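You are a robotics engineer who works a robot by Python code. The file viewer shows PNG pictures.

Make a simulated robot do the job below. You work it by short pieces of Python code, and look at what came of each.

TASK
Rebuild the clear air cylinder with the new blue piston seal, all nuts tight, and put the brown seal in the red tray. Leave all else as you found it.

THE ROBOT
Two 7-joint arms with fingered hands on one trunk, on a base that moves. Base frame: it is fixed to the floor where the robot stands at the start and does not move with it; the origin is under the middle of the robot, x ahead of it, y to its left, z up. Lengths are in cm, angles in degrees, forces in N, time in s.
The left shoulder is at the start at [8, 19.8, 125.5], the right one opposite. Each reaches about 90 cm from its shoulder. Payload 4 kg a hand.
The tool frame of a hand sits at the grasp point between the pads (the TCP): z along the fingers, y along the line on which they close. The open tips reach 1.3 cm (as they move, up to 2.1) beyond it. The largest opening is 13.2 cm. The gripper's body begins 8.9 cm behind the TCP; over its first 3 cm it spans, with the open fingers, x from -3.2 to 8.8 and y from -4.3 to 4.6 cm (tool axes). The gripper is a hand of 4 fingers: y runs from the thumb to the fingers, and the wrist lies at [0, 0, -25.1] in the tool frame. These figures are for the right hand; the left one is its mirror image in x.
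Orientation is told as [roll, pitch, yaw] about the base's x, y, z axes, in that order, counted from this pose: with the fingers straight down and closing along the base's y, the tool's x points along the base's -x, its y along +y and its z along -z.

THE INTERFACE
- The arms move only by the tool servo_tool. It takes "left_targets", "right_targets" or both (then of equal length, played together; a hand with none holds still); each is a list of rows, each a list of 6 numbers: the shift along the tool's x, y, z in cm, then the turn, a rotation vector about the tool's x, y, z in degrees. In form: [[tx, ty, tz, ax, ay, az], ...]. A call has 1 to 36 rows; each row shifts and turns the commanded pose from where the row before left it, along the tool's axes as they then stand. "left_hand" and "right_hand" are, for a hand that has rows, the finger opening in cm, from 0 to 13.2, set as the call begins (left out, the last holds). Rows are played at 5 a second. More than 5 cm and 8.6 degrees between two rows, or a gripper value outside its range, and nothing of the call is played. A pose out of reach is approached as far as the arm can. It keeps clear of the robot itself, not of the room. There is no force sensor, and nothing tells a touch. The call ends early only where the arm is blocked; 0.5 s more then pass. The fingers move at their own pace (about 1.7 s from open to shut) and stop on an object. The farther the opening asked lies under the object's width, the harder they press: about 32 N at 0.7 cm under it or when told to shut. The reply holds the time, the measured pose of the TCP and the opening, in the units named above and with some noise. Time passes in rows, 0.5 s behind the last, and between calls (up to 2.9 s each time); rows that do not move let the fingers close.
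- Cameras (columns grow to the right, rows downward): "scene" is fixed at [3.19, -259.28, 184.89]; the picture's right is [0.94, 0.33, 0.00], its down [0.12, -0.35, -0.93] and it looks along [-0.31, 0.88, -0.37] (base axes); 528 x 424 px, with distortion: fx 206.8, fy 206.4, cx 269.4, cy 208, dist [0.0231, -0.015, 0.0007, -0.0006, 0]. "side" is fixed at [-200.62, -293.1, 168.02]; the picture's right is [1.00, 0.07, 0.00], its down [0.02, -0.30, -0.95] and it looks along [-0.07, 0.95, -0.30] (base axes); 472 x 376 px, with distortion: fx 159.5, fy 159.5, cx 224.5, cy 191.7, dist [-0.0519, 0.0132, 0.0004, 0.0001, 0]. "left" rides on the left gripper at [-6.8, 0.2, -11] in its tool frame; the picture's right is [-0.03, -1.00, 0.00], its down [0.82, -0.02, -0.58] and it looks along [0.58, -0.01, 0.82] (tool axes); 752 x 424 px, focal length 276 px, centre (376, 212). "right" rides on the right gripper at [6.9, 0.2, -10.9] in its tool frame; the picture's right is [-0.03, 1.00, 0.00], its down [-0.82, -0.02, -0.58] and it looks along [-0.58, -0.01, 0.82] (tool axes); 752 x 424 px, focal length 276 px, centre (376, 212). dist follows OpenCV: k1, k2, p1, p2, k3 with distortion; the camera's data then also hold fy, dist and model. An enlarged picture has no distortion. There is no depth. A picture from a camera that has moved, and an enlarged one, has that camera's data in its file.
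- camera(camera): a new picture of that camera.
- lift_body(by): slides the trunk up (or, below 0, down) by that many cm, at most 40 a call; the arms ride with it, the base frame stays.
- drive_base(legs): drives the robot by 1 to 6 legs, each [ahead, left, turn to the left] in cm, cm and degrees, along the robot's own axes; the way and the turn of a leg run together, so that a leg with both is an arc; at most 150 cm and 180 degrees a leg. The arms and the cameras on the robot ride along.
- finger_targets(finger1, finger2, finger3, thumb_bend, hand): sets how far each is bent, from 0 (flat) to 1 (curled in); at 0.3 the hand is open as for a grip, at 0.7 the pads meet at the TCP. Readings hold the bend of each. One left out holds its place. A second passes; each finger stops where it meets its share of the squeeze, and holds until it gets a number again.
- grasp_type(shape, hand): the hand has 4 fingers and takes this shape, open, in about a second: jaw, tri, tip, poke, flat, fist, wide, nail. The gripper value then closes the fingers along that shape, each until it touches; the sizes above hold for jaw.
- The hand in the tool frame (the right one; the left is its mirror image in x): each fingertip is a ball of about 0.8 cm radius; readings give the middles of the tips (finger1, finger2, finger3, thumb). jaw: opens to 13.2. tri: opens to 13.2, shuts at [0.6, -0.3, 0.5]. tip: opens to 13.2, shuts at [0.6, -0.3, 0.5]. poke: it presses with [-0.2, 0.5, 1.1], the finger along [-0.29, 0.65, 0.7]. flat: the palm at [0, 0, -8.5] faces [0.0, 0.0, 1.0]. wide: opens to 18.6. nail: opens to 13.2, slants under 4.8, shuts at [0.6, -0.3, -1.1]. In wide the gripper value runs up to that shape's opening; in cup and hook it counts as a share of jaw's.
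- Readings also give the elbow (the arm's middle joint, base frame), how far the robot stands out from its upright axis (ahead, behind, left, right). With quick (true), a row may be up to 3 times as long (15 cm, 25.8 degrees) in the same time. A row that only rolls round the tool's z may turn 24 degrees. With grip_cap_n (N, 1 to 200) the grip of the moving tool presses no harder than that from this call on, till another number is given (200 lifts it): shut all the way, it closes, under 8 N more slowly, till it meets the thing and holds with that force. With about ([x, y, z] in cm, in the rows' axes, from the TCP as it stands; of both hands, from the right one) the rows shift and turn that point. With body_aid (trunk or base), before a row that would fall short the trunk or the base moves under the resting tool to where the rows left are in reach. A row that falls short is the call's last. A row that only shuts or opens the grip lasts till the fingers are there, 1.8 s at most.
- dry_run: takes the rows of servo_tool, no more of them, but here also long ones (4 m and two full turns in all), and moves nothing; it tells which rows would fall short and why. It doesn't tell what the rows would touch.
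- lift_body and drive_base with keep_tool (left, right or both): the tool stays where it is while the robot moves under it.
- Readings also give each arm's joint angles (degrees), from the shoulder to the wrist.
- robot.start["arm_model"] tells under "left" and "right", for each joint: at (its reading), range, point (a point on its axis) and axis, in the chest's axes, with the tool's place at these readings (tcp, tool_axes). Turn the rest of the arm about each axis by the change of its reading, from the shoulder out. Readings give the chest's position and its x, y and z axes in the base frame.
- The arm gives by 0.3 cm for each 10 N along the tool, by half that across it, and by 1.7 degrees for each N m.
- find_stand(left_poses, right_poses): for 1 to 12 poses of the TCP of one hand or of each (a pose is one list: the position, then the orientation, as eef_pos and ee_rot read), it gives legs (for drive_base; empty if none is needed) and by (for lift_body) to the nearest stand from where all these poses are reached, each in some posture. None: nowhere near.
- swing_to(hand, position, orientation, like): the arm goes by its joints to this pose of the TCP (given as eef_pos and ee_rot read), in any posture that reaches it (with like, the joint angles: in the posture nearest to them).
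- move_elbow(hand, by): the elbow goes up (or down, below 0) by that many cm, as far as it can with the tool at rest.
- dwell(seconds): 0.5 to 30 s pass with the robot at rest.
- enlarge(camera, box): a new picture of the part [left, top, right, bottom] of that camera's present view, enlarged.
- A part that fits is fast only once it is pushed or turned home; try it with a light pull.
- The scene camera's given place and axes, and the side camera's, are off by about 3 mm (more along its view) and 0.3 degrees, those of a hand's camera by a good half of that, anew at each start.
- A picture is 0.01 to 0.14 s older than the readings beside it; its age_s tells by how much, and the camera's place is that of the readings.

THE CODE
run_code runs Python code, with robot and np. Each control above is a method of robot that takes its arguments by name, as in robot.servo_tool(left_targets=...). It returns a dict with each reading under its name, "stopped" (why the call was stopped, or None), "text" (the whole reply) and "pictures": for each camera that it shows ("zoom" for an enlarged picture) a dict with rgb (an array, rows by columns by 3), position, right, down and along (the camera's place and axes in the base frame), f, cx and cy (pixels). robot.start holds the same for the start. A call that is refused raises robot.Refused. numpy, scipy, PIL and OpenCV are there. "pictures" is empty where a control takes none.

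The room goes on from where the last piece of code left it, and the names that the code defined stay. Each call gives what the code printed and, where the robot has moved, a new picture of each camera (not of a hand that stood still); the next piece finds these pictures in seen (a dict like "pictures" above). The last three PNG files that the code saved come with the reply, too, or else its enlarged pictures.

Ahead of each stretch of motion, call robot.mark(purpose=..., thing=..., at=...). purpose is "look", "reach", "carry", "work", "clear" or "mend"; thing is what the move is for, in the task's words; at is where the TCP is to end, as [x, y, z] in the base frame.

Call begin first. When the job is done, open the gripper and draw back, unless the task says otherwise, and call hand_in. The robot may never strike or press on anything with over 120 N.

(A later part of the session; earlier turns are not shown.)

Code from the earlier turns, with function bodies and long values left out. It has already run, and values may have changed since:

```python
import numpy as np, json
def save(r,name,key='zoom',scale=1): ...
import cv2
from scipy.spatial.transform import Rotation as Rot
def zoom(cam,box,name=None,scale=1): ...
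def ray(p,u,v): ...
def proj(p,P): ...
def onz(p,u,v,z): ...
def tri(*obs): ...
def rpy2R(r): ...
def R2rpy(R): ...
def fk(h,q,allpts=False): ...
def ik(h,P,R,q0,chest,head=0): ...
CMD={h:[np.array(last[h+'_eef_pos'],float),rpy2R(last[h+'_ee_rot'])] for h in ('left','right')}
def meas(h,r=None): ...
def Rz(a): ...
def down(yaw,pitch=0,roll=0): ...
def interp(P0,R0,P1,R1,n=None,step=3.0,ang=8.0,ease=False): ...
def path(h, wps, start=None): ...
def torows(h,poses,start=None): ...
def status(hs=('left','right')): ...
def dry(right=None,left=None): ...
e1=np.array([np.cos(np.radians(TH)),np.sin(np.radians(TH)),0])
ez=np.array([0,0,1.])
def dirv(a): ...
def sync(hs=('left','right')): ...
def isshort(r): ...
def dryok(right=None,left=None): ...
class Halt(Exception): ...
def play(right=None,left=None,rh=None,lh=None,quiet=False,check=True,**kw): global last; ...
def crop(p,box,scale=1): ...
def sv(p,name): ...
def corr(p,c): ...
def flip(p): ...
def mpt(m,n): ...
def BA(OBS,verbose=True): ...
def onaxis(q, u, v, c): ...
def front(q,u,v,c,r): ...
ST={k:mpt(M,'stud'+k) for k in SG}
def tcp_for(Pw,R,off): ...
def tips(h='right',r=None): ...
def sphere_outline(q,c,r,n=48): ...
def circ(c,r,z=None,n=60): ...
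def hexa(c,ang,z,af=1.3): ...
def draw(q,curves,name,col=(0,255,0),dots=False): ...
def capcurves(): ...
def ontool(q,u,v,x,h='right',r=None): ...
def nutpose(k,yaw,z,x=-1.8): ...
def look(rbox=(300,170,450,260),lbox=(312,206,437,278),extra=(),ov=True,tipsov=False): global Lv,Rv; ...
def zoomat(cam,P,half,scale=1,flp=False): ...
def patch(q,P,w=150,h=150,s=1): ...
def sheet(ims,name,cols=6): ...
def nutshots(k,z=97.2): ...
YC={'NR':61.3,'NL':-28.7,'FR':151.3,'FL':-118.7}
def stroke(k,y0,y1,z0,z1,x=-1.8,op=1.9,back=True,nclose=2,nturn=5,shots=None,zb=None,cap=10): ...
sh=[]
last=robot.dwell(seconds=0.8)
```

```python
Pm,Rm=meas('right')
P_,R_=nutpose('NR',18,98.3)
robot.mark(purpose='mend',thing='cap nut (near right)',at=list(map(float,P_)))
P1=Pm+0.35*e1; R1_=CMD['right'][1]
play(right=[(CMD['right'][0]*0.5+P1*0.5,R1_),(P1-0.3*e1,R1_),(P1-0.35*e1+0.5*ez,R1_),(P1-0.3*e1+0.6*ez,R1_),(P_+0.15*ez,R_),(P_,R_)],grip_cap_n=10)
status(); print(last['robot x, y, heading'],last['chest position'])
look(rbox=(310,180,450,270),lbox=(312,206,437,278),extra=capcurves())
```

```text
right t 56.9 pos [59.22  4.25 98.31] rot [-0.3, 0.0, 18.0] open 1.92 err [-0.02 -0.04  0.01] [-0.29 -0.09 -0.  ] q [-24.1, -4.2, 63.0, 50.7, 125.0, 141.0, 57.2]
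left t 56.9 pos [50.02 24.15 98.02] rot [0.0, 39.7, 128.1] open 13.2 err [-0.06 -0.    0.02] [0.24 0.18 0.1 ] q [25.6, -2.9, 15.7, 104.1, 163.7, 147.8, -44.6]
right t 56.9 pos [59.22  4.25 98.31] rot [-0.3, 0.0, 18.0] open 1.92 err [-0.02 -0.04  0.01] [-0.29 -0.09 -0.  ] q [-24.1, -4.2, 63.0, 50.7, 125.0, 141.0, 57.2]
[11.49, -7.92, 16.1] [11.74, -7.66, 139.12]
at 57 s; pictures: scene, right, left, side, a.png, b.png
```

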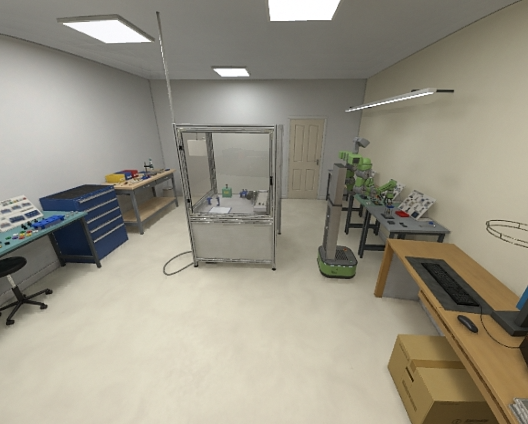

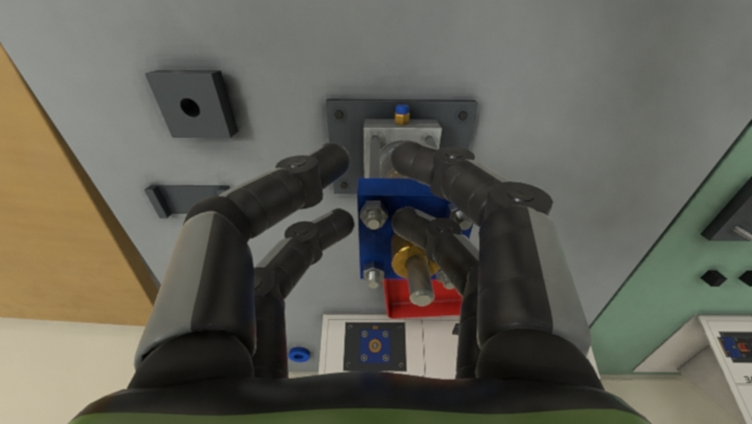

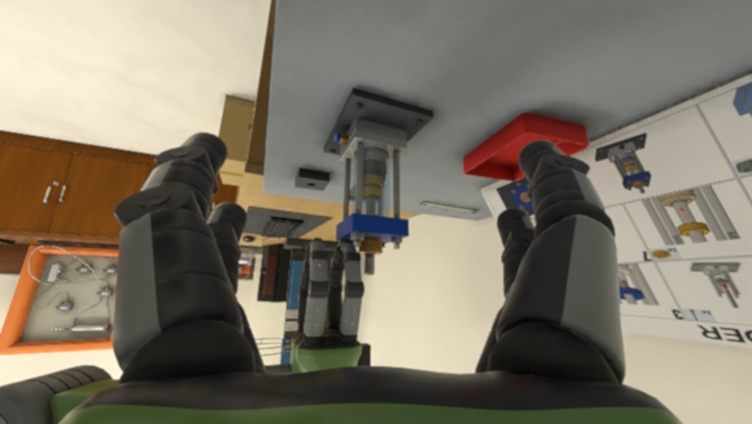

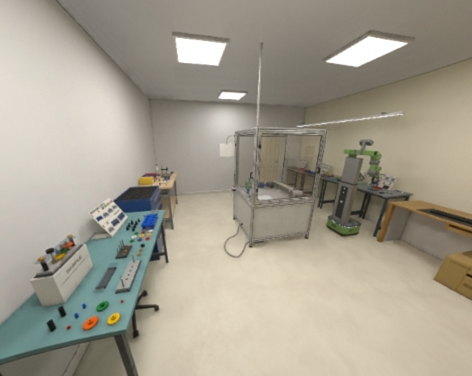

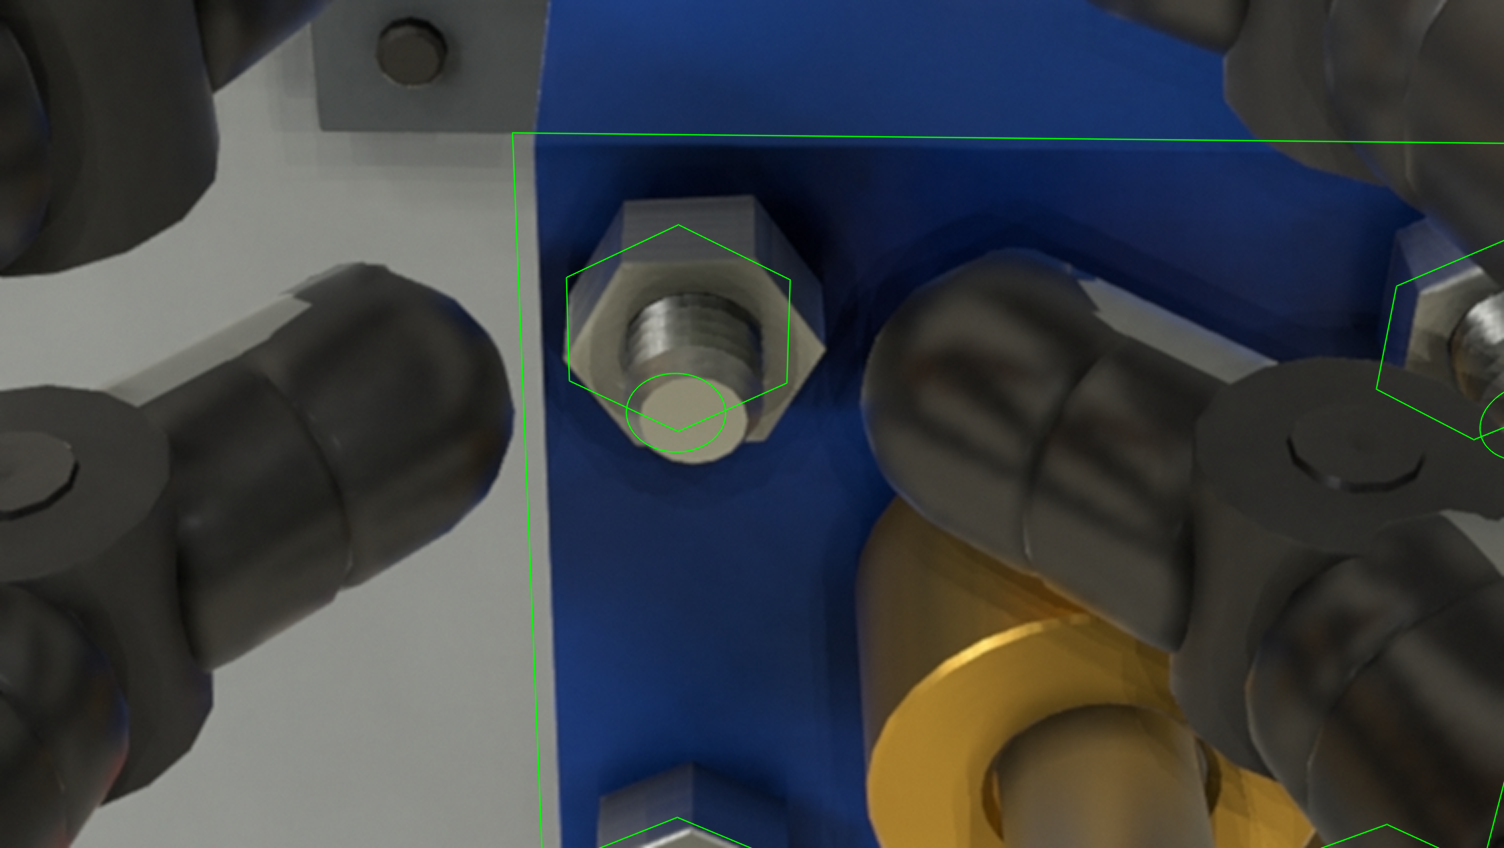

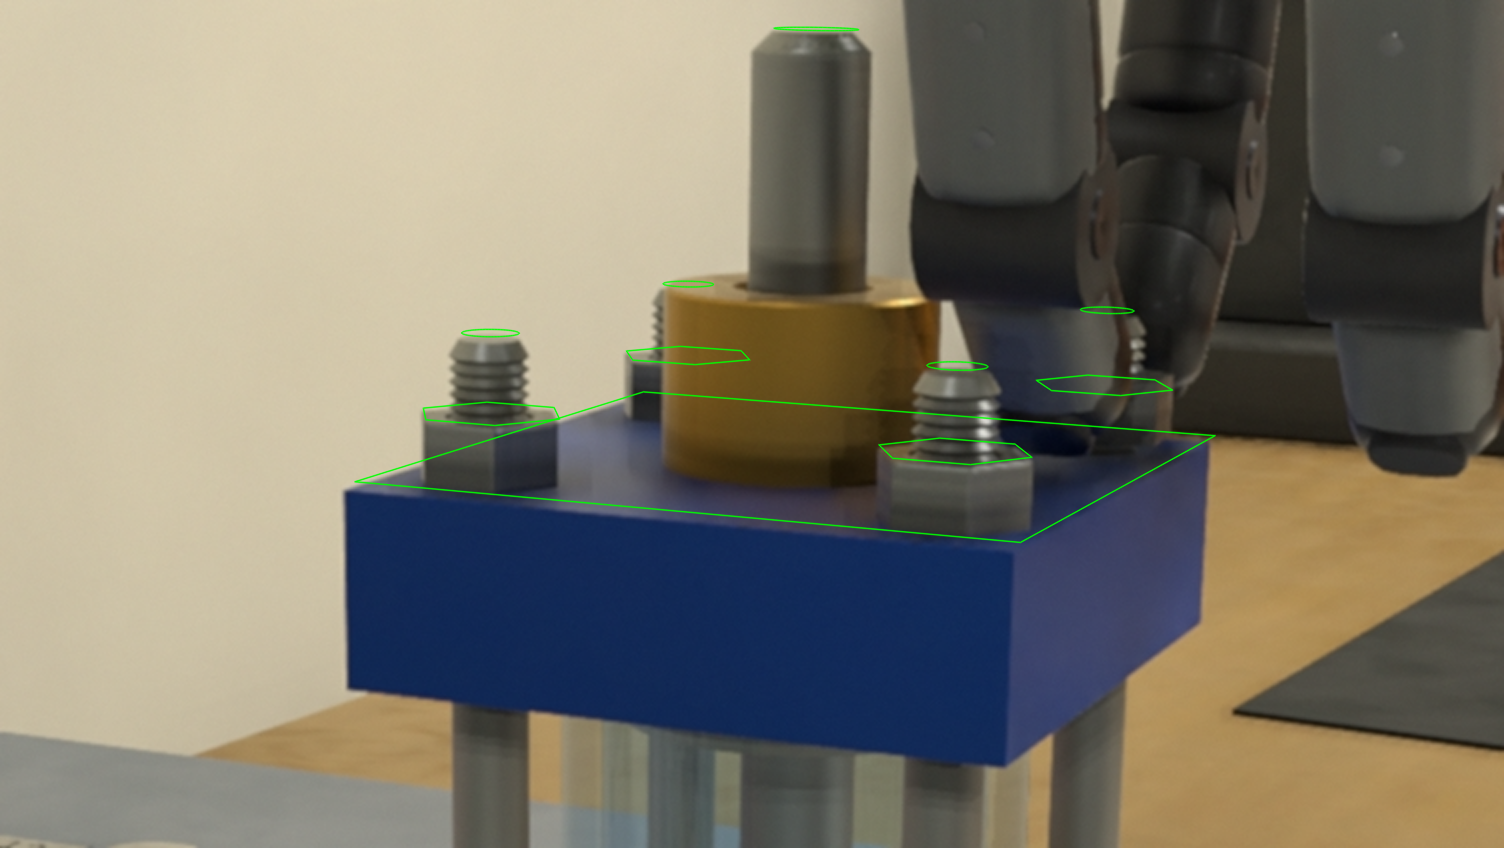

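```python
def rows_about(rows,about,h='right',hand=None,tol=0.45,**kw):
    global last
    a=dict(kw); a[h+'_targets']=[[float(v) for v in r] for r in rows]; a['about']=[float(v) for v in about]
    if hand is not None: a[h+'_hand']=hand
    last=robot.servo_tool(**a)
    P,R=CMD[h]; ab=np.array(about,float); Q=P+R@ab
    for r in rows:
        Q=Q+R@np.array(r[:3],float); R=R@Rot.from_rotvec(np.radians(r[3:])).as_matrix()
    CMD[h]=[Q-R@ab,R]
    e=meas(h)[0]-CMD[h][0]
    if last['stopped'] or isshort(last): print(last['text']); raise Halt('stopped')
    if np.linalg.norm(e[:2])>tol: status([h]); raise Halt('pose error')
    return e
def roll(a,n): return [[0,0,0,0,0,-a/n]]*n   # a>0: anticlockwise seen from above
def stroke(k,ang,dz=0.1,x=-1.8,op=1.9,back=True,shots=None,cap=12,rise=0.0,n=4,pr=True):
    t0=last['t']
    e=rows_about([[0,0,dz,0,0,0],[0,0,0,0,0,0]]+roll(ang,n),[x,0,0],hand=0.0,grip_cap_n=cap)
    f=np.array(last['right_fingertips']); t1=last['t']; e2_=None
    if shots is not None: shots.append(nutshots(k))
    if back:
        e2_=rows_about([[0,0,-dz-rise,0,0,0]]+roll(-ang,n),[x,0,0],hand=op)
        if shots is not None: shots.append(nutshots(k))
    i,j=(1,2) if x<0 else (0,3)
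    if pr: print('dt %.1f %.1f'%(t1-t0,last['t']-t1),'err',e,'tips',f[i,1],f[j,1],'back',e2_)
robot.mark(purpose='work',thing='cap nut (near right)',at=list(map(float,CMD['right'][0])))
sh=[]
for i in range(3): stroke('NR',86,dz=0.15,shots=sh)
sheet([s[0] for s in sh]+[s[1] for s in sh],'a.png'); status(['right'])
```

```text
Traceback (most recent call last):
  File "code33", line 28, in <module>
    for i in range(3): stroke('NR',86,dz=0.15,shots=sh)
                       ~~~~~~^^^^^^^^^^^^^^^^^^^^^^^^^^
  File "code33", line 18, in stroke
    e=rows_about([[0,0,dz,0,0,0],[0,0,0,0,0,0]]+roll(ang,n),[x,0,0],hand=0.0,grip_cap_n=cap)
  File "code33", line 6, in rows_about
    last=robot.servo_tool(**a)
Refused: row 3 steps farther than a row can; nothing moved
at 57 s; pictures: scene, side
```

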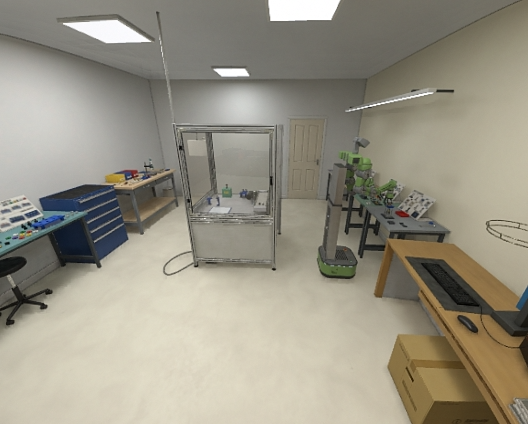

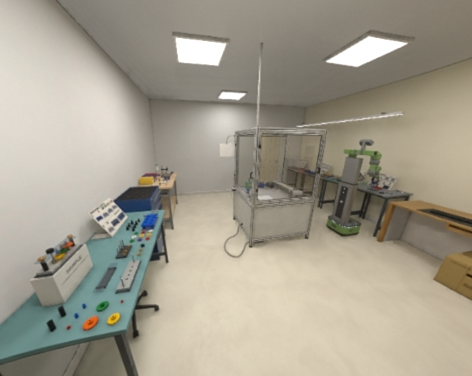

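```python
def stroke(k,ang,dz=0.1,x=-1.8,op=1.9,back=True,shots=None,cap=12,rise=0.0,n=6,pr=True):
    t0=last['t']
    e=rows_about([[0,0,dz,0,0,0],[0,0,0,0,0,0]]+roll(ang,n),[x,0,0],hand=0.0,grip_cap_n=cap,quick=True)
    f=np.array(last['right_fingertips']); t1=last['t']; e2_=None
    if shots is not None: shots.append(nutshots(k))
    if back:
        e2_=rows_about([[0,0,-dz-rise,0,0,0],[0,0,0,0,0,0]]+roll(-ang,n),[x,0,0],hand=op,quick=True)
        if shots is not None: shots.append(nutshots(k))
    i,j=(1,2) if x<0 else (0,3)
    if pr: print('dt %.1f %.1f'%(t1-t0,last['t']-t1),'err',e,'tips',f[i,1],f[j,1],'back',e2_)
sh=[]
for i in range(3): stroke('NR',86,dz=0.15,shots=sh)
sheet([s[0] for s in sh]+[s[1] for s in sh],'a.png'); status(['right'])
```

```text
dt 2.0 2.2 err [-0.06 -0.08  0.23] tips 0.95 -0.84 back [-0.12 -0.02 -0.05]
dt 2.0 2.1 err [0.05 0.1  0.32] tips 0.89 -0.81 back [-0.05  0.06  0.  ]
dt 2.1 2.1 err [0.05 0.16 0.35] tips 0.9 -0.94 back [-0.1   0.    0.02]
right t 69.4 pos [59.14  4.29 98.32] rot [-0.2, 0.0, 18.3] open 1.99 err [-0.1   0.    0.02] [-0.19 -0.06  0.3 ] q [-24.1, -4.2, 61.9, 51.8, 125.1, 140.9, 57.1]
at 69 s; pictures: scene, side, a.png
```

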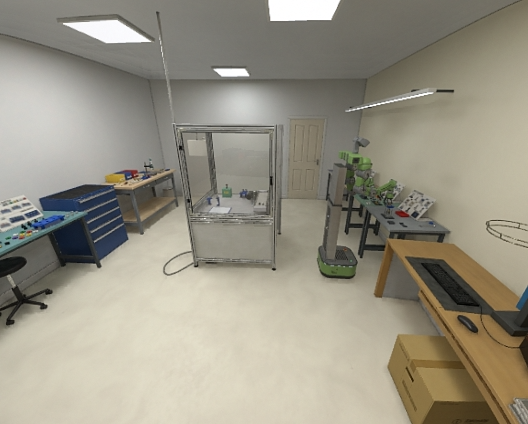

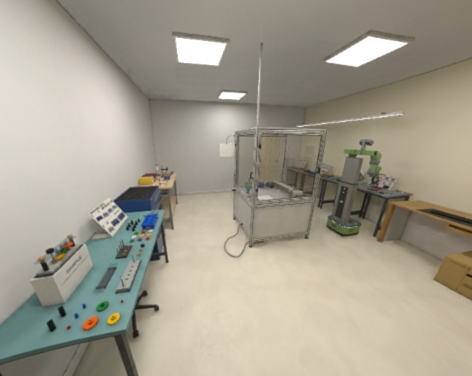

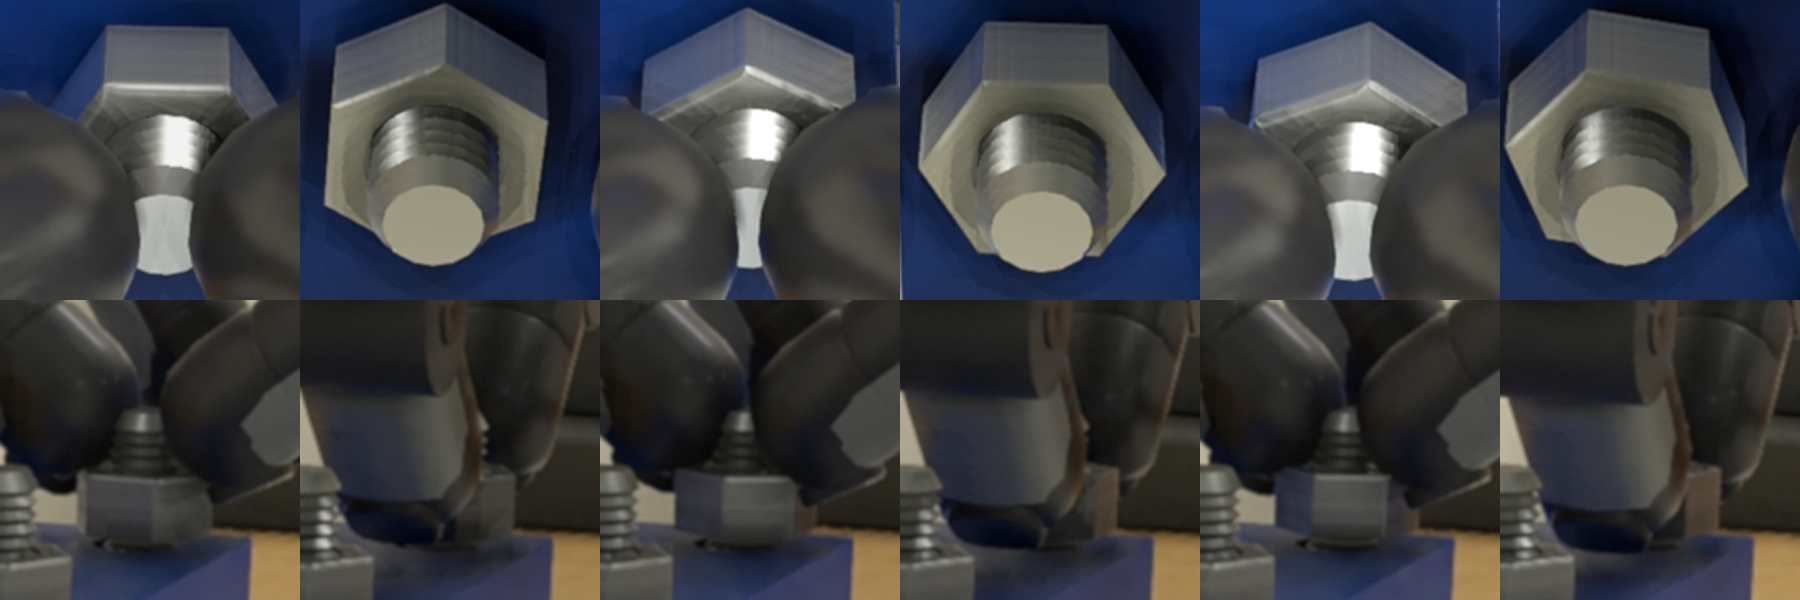

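```python
sh=[]
e=rows_about([[0,0,0.2,0,0,0],[0,0,0,0,0,0],[0,0,0,0,0,0]],[-1.8,0,0],hand=0.0,grip_cap_n=12); print(e,last['right_fingertips'],last['t']); sh.append(nutshots('NR'))
e=rows_about(roll(86,10),[-1.8,0,0]); print(e,last['right_fingertips'],last['t']); sh.append(nutshots('NR'))
e=rows_about([[0,0,-0.2,0,0,0]]*3,[-1.8,0,0]); print(e,last['right_fingertips'],last['t']); sh.append(nutshots('NR'))
sheet([s[0] for s in sh]+[s[1] for s in sh],'c.png',cols=3); status(['right'])
look(tipsov=True)
```

```text
[-0.07  0.01 -0.02] [[1.81, 0.6, 0.64], [-1.79, 1.36, 0.55], [-1.81, -1.35, 0.56], [1.76, -0.78, 0.49]] 70.5
[-0.04  0.19  0.3 ] [[1.78, 0.4, 0.33], [-1.78, 0.86, 0.4], [-1.81, -0.75, 0.44], [1.75, -0.61, 0.39]] 72.9
[-0.1   0.17 -0.24] [[1.78, 0.4, 0.33], [-1.84, 0.75, 0.29], [-1.83, -0.96, 0.37], [1.75, -0.61, 0.39]] 73.9
right t 73.9 pos [61.29  3.26 98.46] rot [-0.2, 0.2, 104.2] open 0.24 err [-0.1   0.17 -0.24] [-0.15 -0.24  0.2 ] q [-21.3, -5.9, 74.4, 35.5, 132.3, 130.6, -24.4]
at 74 s; pictures: scene, right, side, c.png, a.png, b.png
```

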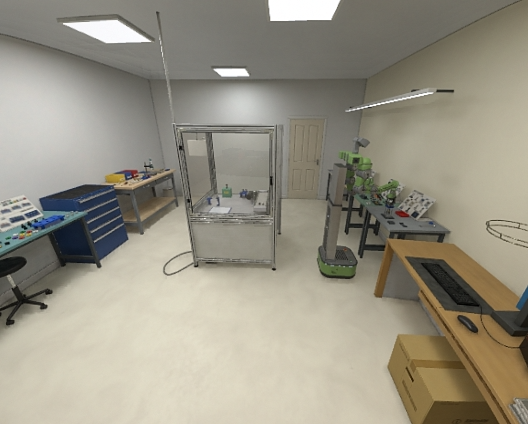

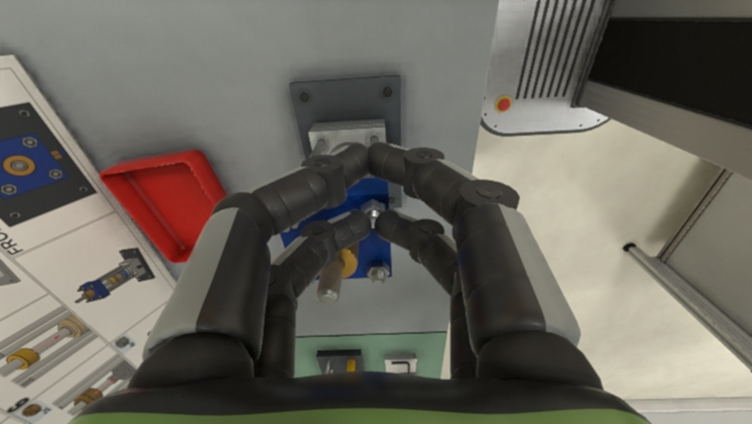

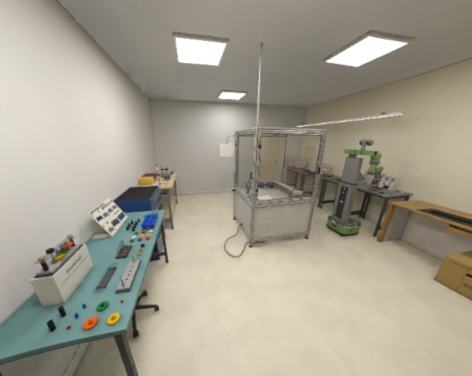

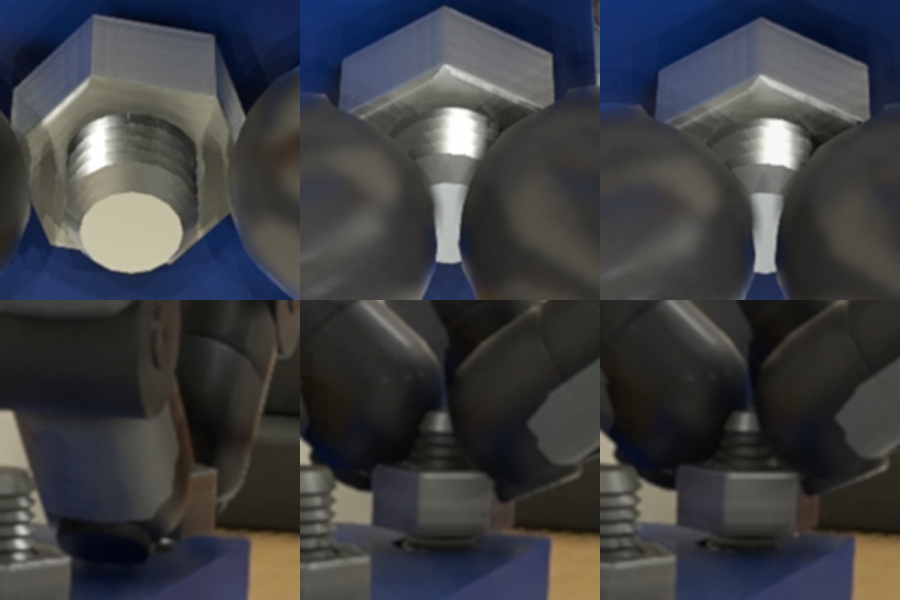

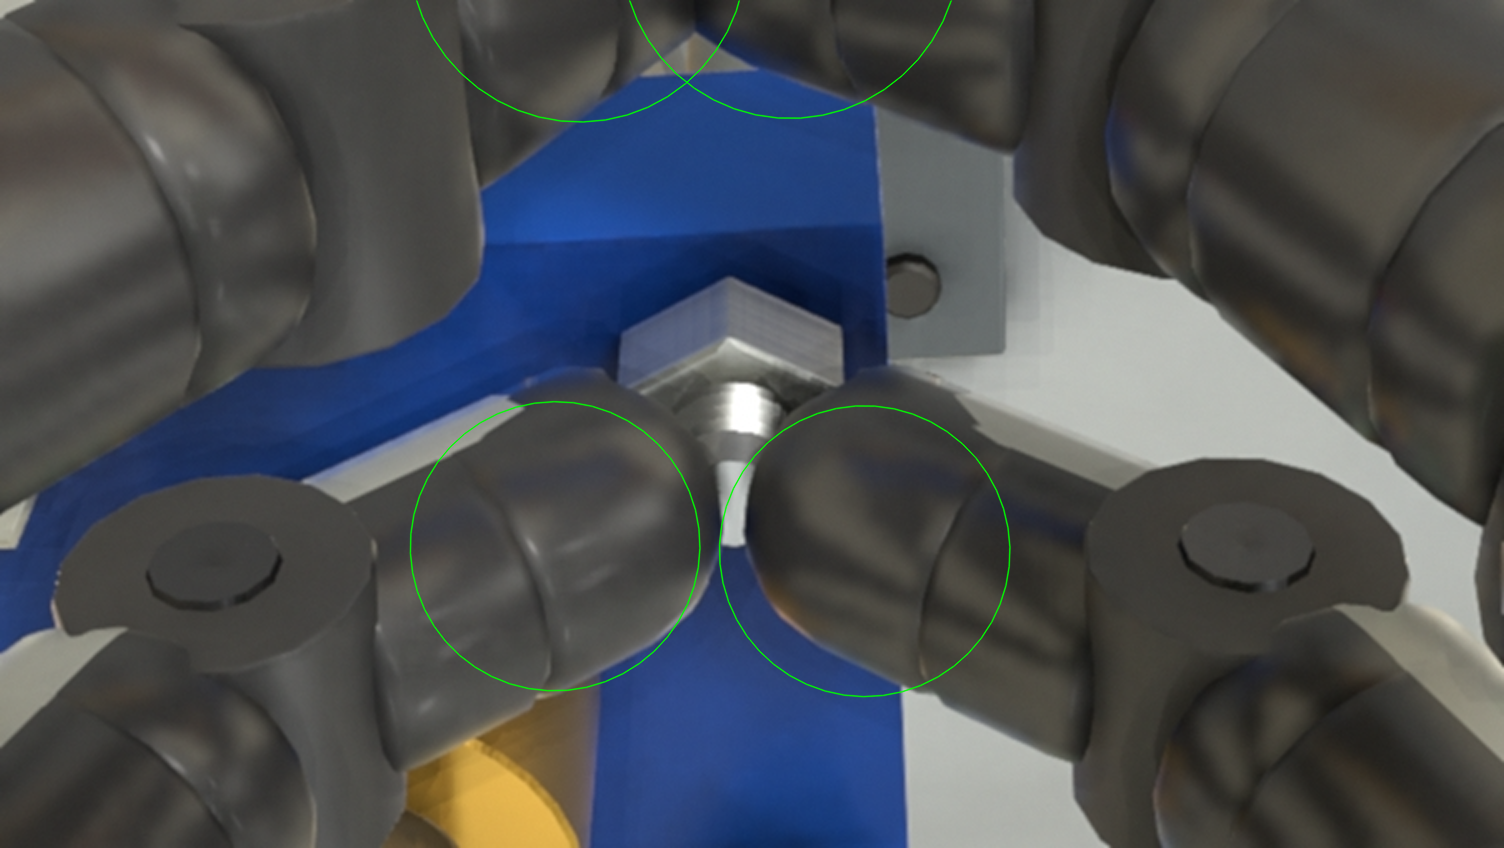

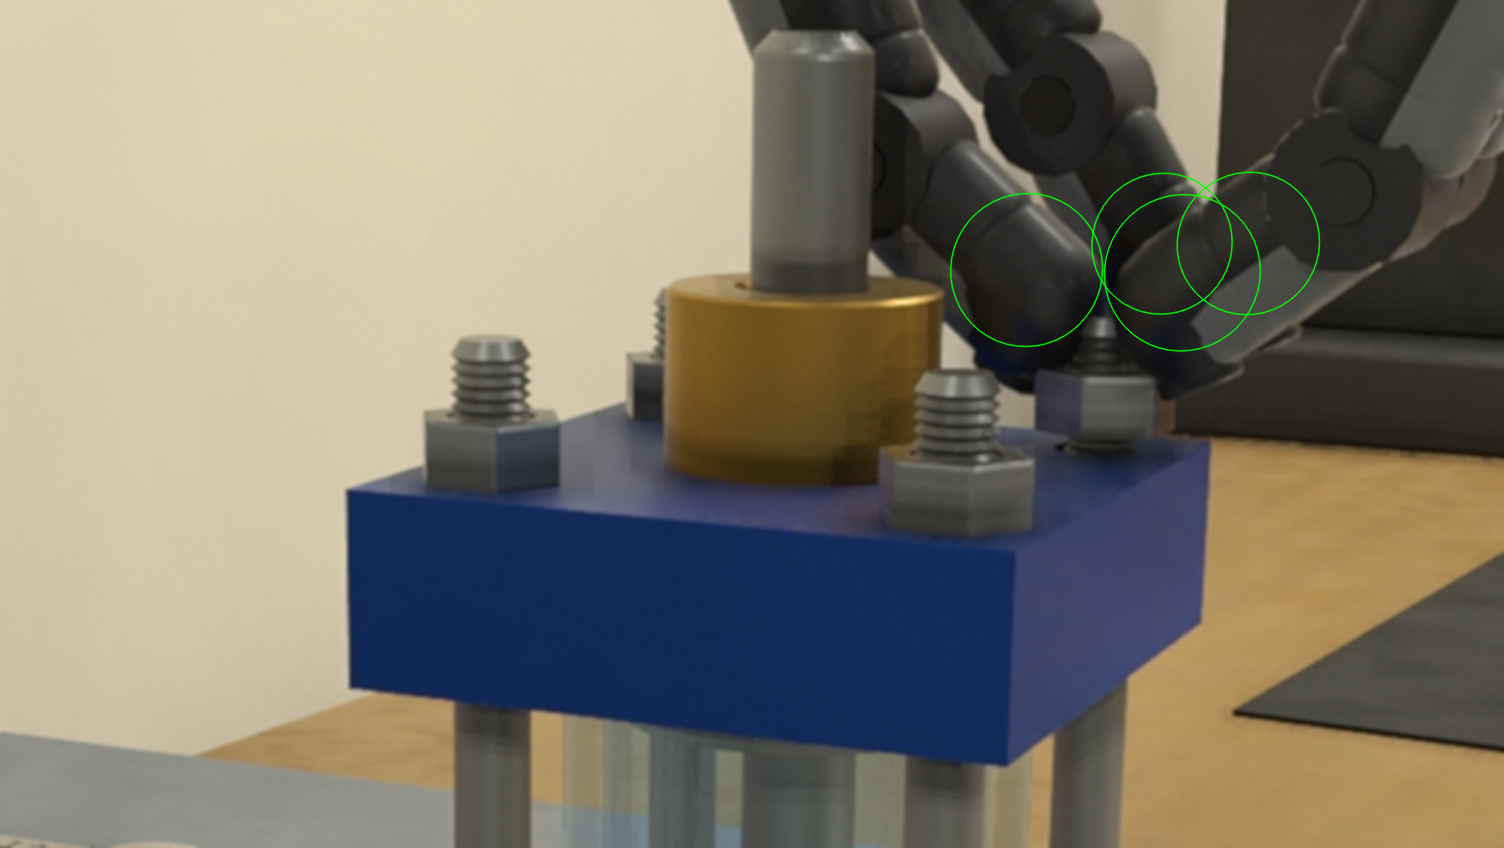

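```python
def ticks(q,k,zs=np.arange(96.33,98.5,0.2),r=0.72,ref=None):
    # height marks on the stud's near side, drawn left of centre
    q=dict(q); im=np.ascontiguousarray(q['rgb'].copy()); c=ST[k]; o=np.array(q['position']); n=np.r_[c[:2]-o[:2],0]; n/=np.linalg.norm(n)
    for i,z in enumerate(zs):
        u,v=proj(q,np.r_[c[:2],z]-r*n)[0]
        cv2.line(im,(int(u)-6,int(round(v))),(int(u)+6,int(round(v))),(0,255,0),1)
        cv2.putText(im,'%.1f'%(z-96.33),(int(u)+8,int(v)+3),cv2.FONT_HERSHEY_PLAIN,0.7,(0,255,0),1)
    u,v=proj(q,c)[0]; cv2.line(im,(int(u)-25,int(round(v))),(int(u)+25,int(round(v))),(255,0,0),1)
    q['rgb']=im; return q
def nutshots(k,z=97.3):
    P=np.r_[ST[k][:2],z]
    return patch(zoomat('right',P,63),P,200,200,1.5),ticks(patch(zoomat('left',P,63,flp=True),P,150,150,2),k)
def chk(tol=0.45,h='right'):
    e=meas(h)[0]-CMD[h][0]
    if np.linalg.norm(e[:2])>tol: status([h]); raise Halt('pose error')
    return e
NX=-1.93
def back(k,y0,z,op=1.9,n=6):
    y1=R2rpy(CMD['right'][1])[2]; y1=y0+((y1-y0+180)%360-180)
    play(right=[nutpose(k,y1,z,NX)]*2+[nutpose(k,y,z,NX) for y in np.linspace(y1,y0,n+1)[1:]],rh=op,quick=True,quiet=True,check=False)
    return chk()
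def fwd(k,y1,z0,z1,cap=14,n=6,wait=3,op=0.0):
    y0=R2rpy(CMD['right'][1])[2]; y0=y1+((y0-y1+180)%360-180)
    play(right=[nutpose(k,y0,z0,NX)]*wait+[nutpose(k,y,z,NX) for y,z in zip(np.linspace(y0,y1,n+1)[1:],np.linspace(z0,z1,n+1)[1:])],rh=op,quick=True,quiet=True,check=False,grip_cap_n=cap)
    return chk()
def unscrew(k,N,rise,per=0.037,half=49,base=98.12,name='a.png'):
    sh=[];sb=[]
    for i in range(N):
        t0=last['t']; z=base+rise
        eb=back(k,YC[k]-half,max(z,98.28)); sb.append(nutshots(k)[0])
        e=fwd(k,YC[k]+half,z,z+0.1); sh.append(nutshots(k)); rise+=per
        f=np.array(last['right_fingertips'])
        print(i,'dt %.1f'%(last['t']-t0),'back',eb,'err',e,'z',meas('right')[0][2],'tips',f[1,1],f[2,1])
    sheet(sb+[s[0] for s in sh]+[s[1] for s in sh],name,cols=N)
    return rise
rise=unscrew('NR',5,0.2)
```

```text
0 dt 5.0 back [-0.07  0.01 -0.08] err [0.17 0.07 0.23] z 98.65 tips 0.96 -0.87
1 dt 5.5 back [-0.08  0.13  0.07] err [-0.07  0.07  0.15] z 98.61 tips 0.77 -0.75
2 dt 5.7 back [0.01 0.1  0.05] err [-0.06  0.18  0.22] z 98.71 tips 0.78 -0.87
3 dt 5.8 back [-0.02  0.22  0.22] err [-0.04  0.03  0.22] z 98.75 tips 0.79 -0.73
4 dt 5.7 back [-0.    0.29  0.19] err [-0.14  0.19  0.23] z 98.8 tips 0.88 -0.87
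at 102 s; pictures: scene, right, side, a.png
```

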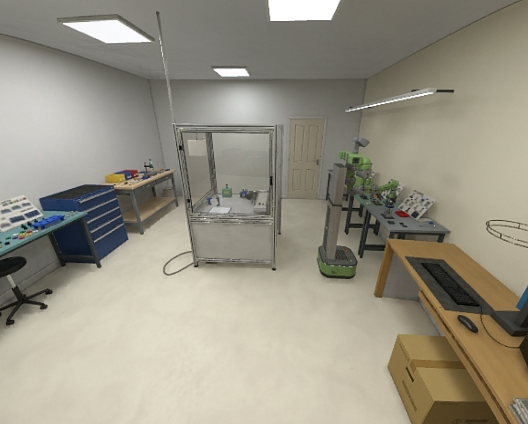

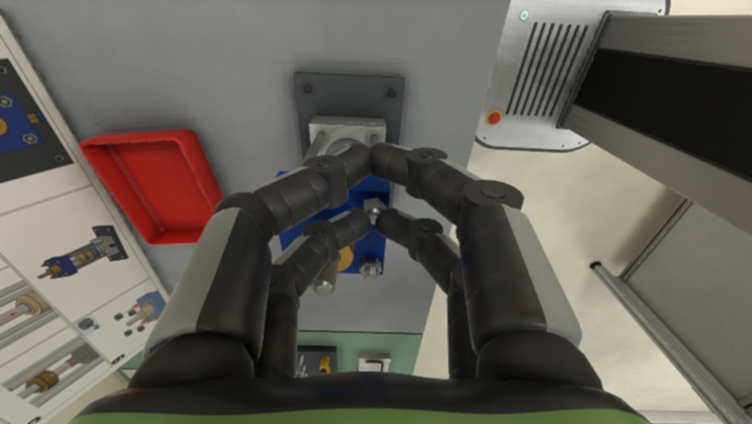

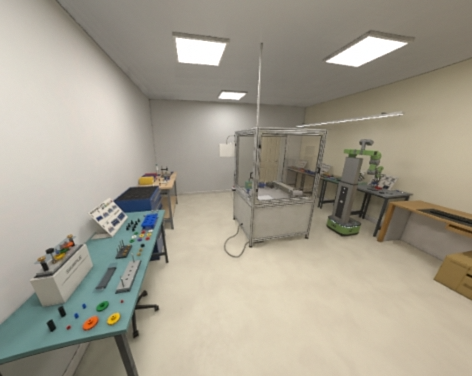

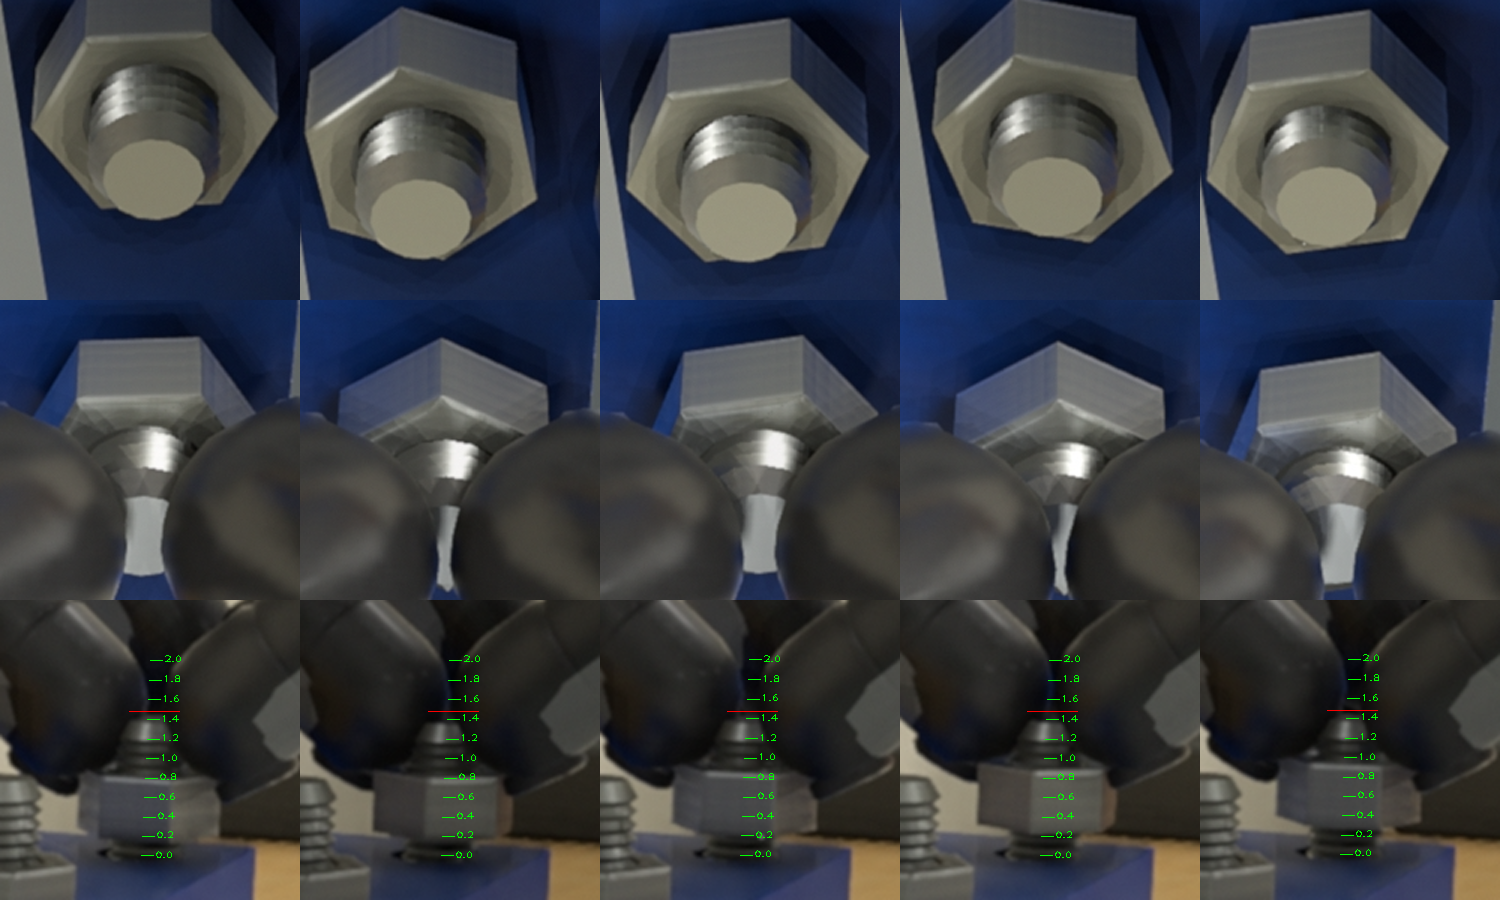

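```python
def rubloop(k,z0,z1,rho=1.19,g=1.7,thm=52,sense=1,na=5,yaw=None,off=(0,0)):
    # sense +1: nut turns anticlockwise seen from above
    yaw=YC[k] if yaw is None else yaw
    R=down(yaw); u=dirv(yaw); v=dirv(yaw+90); pts=[]
    a=rho*np.sin(np.radians(thm)); b=g-rho*np.cos(np.radians(thm))
    for side in (1,-1):
        for th in np.linspace(thm,-thm,na+1):
            t=np.radians(th); pts.append(side*(sense*rho*np.sin(t)*u+(-g+rho*np.cos(t))*v))
        pts.append(side*(-sense*(a+0.12)*u))
    out=[]
    for i,d in enumerate(pts):
        z=z0+(z1-z0)*(i+1)/len(pts)
        out.append((tcp_for(np.r_[ST[k][:2]+np.array(off),z]+d,R,[-1.8,0,0]),R))
    return out
k='NR'
robot.mark(purpose='work',thing='cap nut (near right)',at=list(map(float,nutpose(k,YC[k],98.3)[0])))
y1=R2rpy(CMD['right'][1])[2]
play(right=[nutpose(k,y1,98.5,NX)]*2+[nutpose(k,y,z,-1.8) for y,z in zip(np.linspace(y1,YC[k],7)[1:],np.linspace(98.5,98.25,7)[1:])],rh=1.8,check=False)
print(last['right_fingertips'])
sh=[nutshots(k)]
lp=rubloop(k,98.25,98.3)
play(right=[lp[-1]]+lp[:4],check=False); print(last['right_fingertips']); sh.append(nutshots(k))
play(right=lp[4:]+[nutpose(k,YC[k],98.3)],check=False); sh.append(nutshots(k))
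sheet([s[0] for s in sh]+[s[1] for s in sh],'a.png',cols=3)
```

```text
right t 104.2 pos [60.11  3.55 98.33] rot [-0.4, -0.2, 61.2] open 1.8 err [0.02 0.29 0.08] [-0.02 -0.45 -0.1 ] q [-22.6, -6.2, 68.4, 44.8, 128.8, 135.7, 16.4]
[[1.79, 1.64, 0.43], [-1.77, 1.69, 0.48], [-1.84, -1.67, 0.48], [1.8, -1.69, 0.55]]
right t 105.8 pos [60.37  3.   98.38] rot [-0.3, -0.1, 61.5] open 1.8 err [-0.08  0.18  0.12] [-0.06 -0.31  0.2 ] q [-21.8, -6.2, 68.5, 44.7, 128.8, 135.8, 15.3]
[[1.79, 1.64, 0.43], [-1.88, 1.73, 0.42], [-1.84, -1.67, 0.48], [1.8, -1.69, 0.55]]
right t 108.5 pos [59.97  3.39 98.41] rot [-0.4, -0.1, 61.5] open 1.75 err [-0.12  0.13  0.11] [-0.1 -0.4  0.2] q [-22.6, -6.8, 70.2, 43.0, 129.6, 134.7, 16.8]
at 108 s; pictures: scene, right, side, a.png
```

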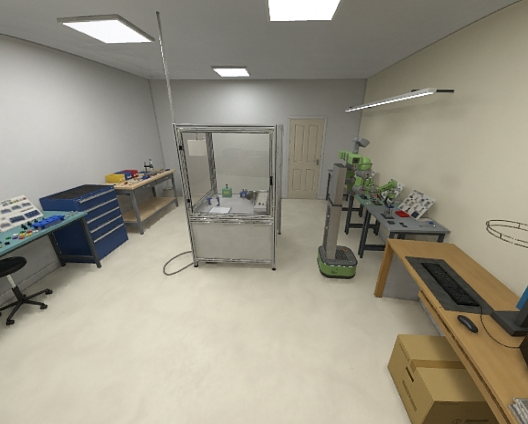

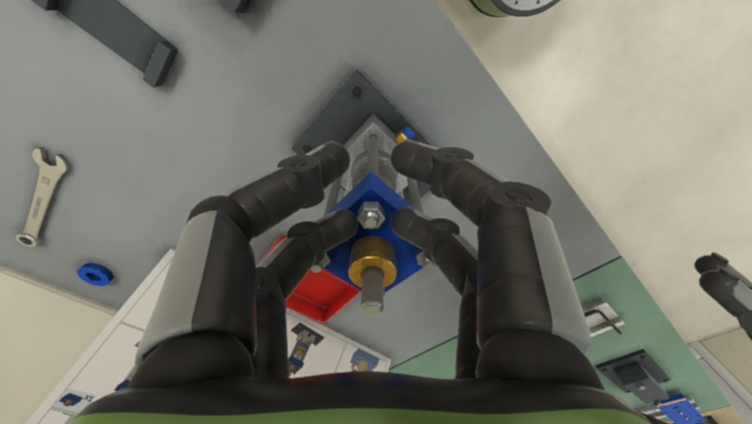

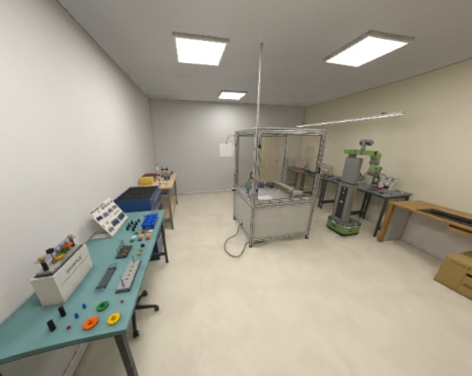

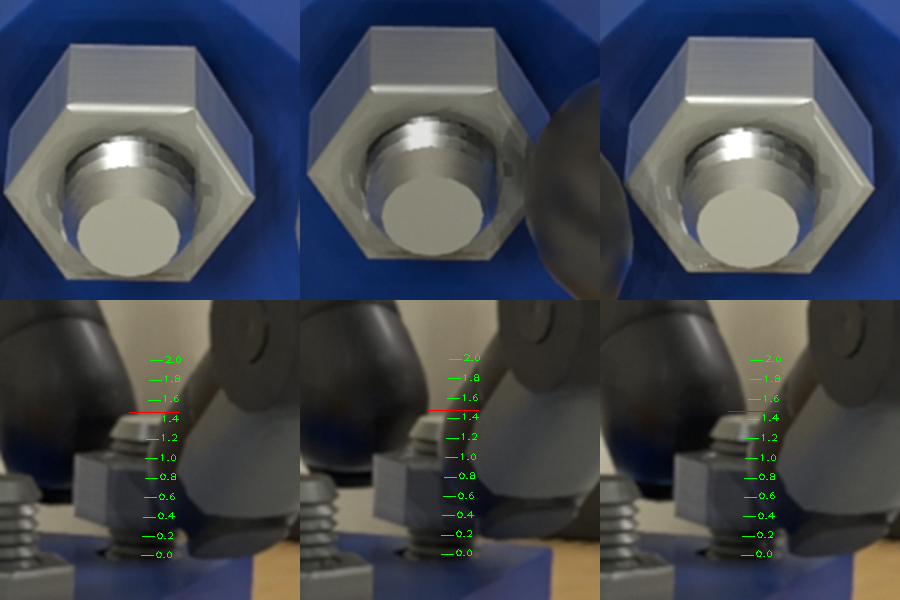

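```python
def resync(h='right'):
    CMD[h][0]=meas(h)[0]
resync()
lp=rubloop(k,98.22,98.25,rho=1.1)
sh=[nutshots(k)]
play(right=[lp[-1]]+lp[:3],check=False); print(last['right_fingertips']); sh.append(nutshots(k))
play(right=lp[3:7],check=False); sh.append(nutshots(k))
play(right=lp[7:10],check=False); print(last['right_fingertips']);sh.append(nutshots(k))
play(right=lp[10:],check=False); sh.append(nutshots(k))
sheet([s[0] for s in sh]+[s[1] for s in sh],'a.png',cols=5)
```

```text
right t 109.8 pos [60.72  3.26 98.17] rot [-0.4, -0.1, 61.5] open 1.75 err [-0.01  0.12 -0.06] [-0.1 -0.4  0.2] q [-21.7, -5.4, 69.0, 42.5, 130.1, 134.1, 16.5]
[[1.79, 1.64, 0.43], [-1.84, 1.99, 0.56], [-1.78, -1.63, 0.5], [1.8, -1.69, 0.55]]
right t 111.1 pos [59.66  2.4  98.2 ] rot [-0.3, -0.2, 61.6] open 1.7 err [ 0.04  0.   -0.03] [ 0.03 -0.36  0.3 ] q [-21.8, -9.2, 71.3, 44.6, 129.2, 135.2, 15.7]
right t 112.1 pos [59.43  3.4  98.1 ] rot [-0.3, 0.0, 61.4] open 1.75 err [-0.02  0.01 -0.14] [-0.14 -0.26  0.1 ] q [-22.9, -7.9, 70.4, 44.2, 129.2, 135.2, 16.9]
[[1.79, 1.64, 0.43], [-1.86, 1.65, 0.51], [-1.76, -1.79, 0.57], [1.8, -1.69, 0.55]]
right t 113.3 pos [60.65  4.24 98.2 ] rot [-0.2, 0.0, 61.4] open 1.68 err [ 0.08  0.11 -0.05] [-0.1  -0.18  0.1 ] q [-22.7, -3.8, 67.7, 42.2, 130.0, 134.2, 17.3]
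at 113 s; pictures: scene, right, side, a.png
```

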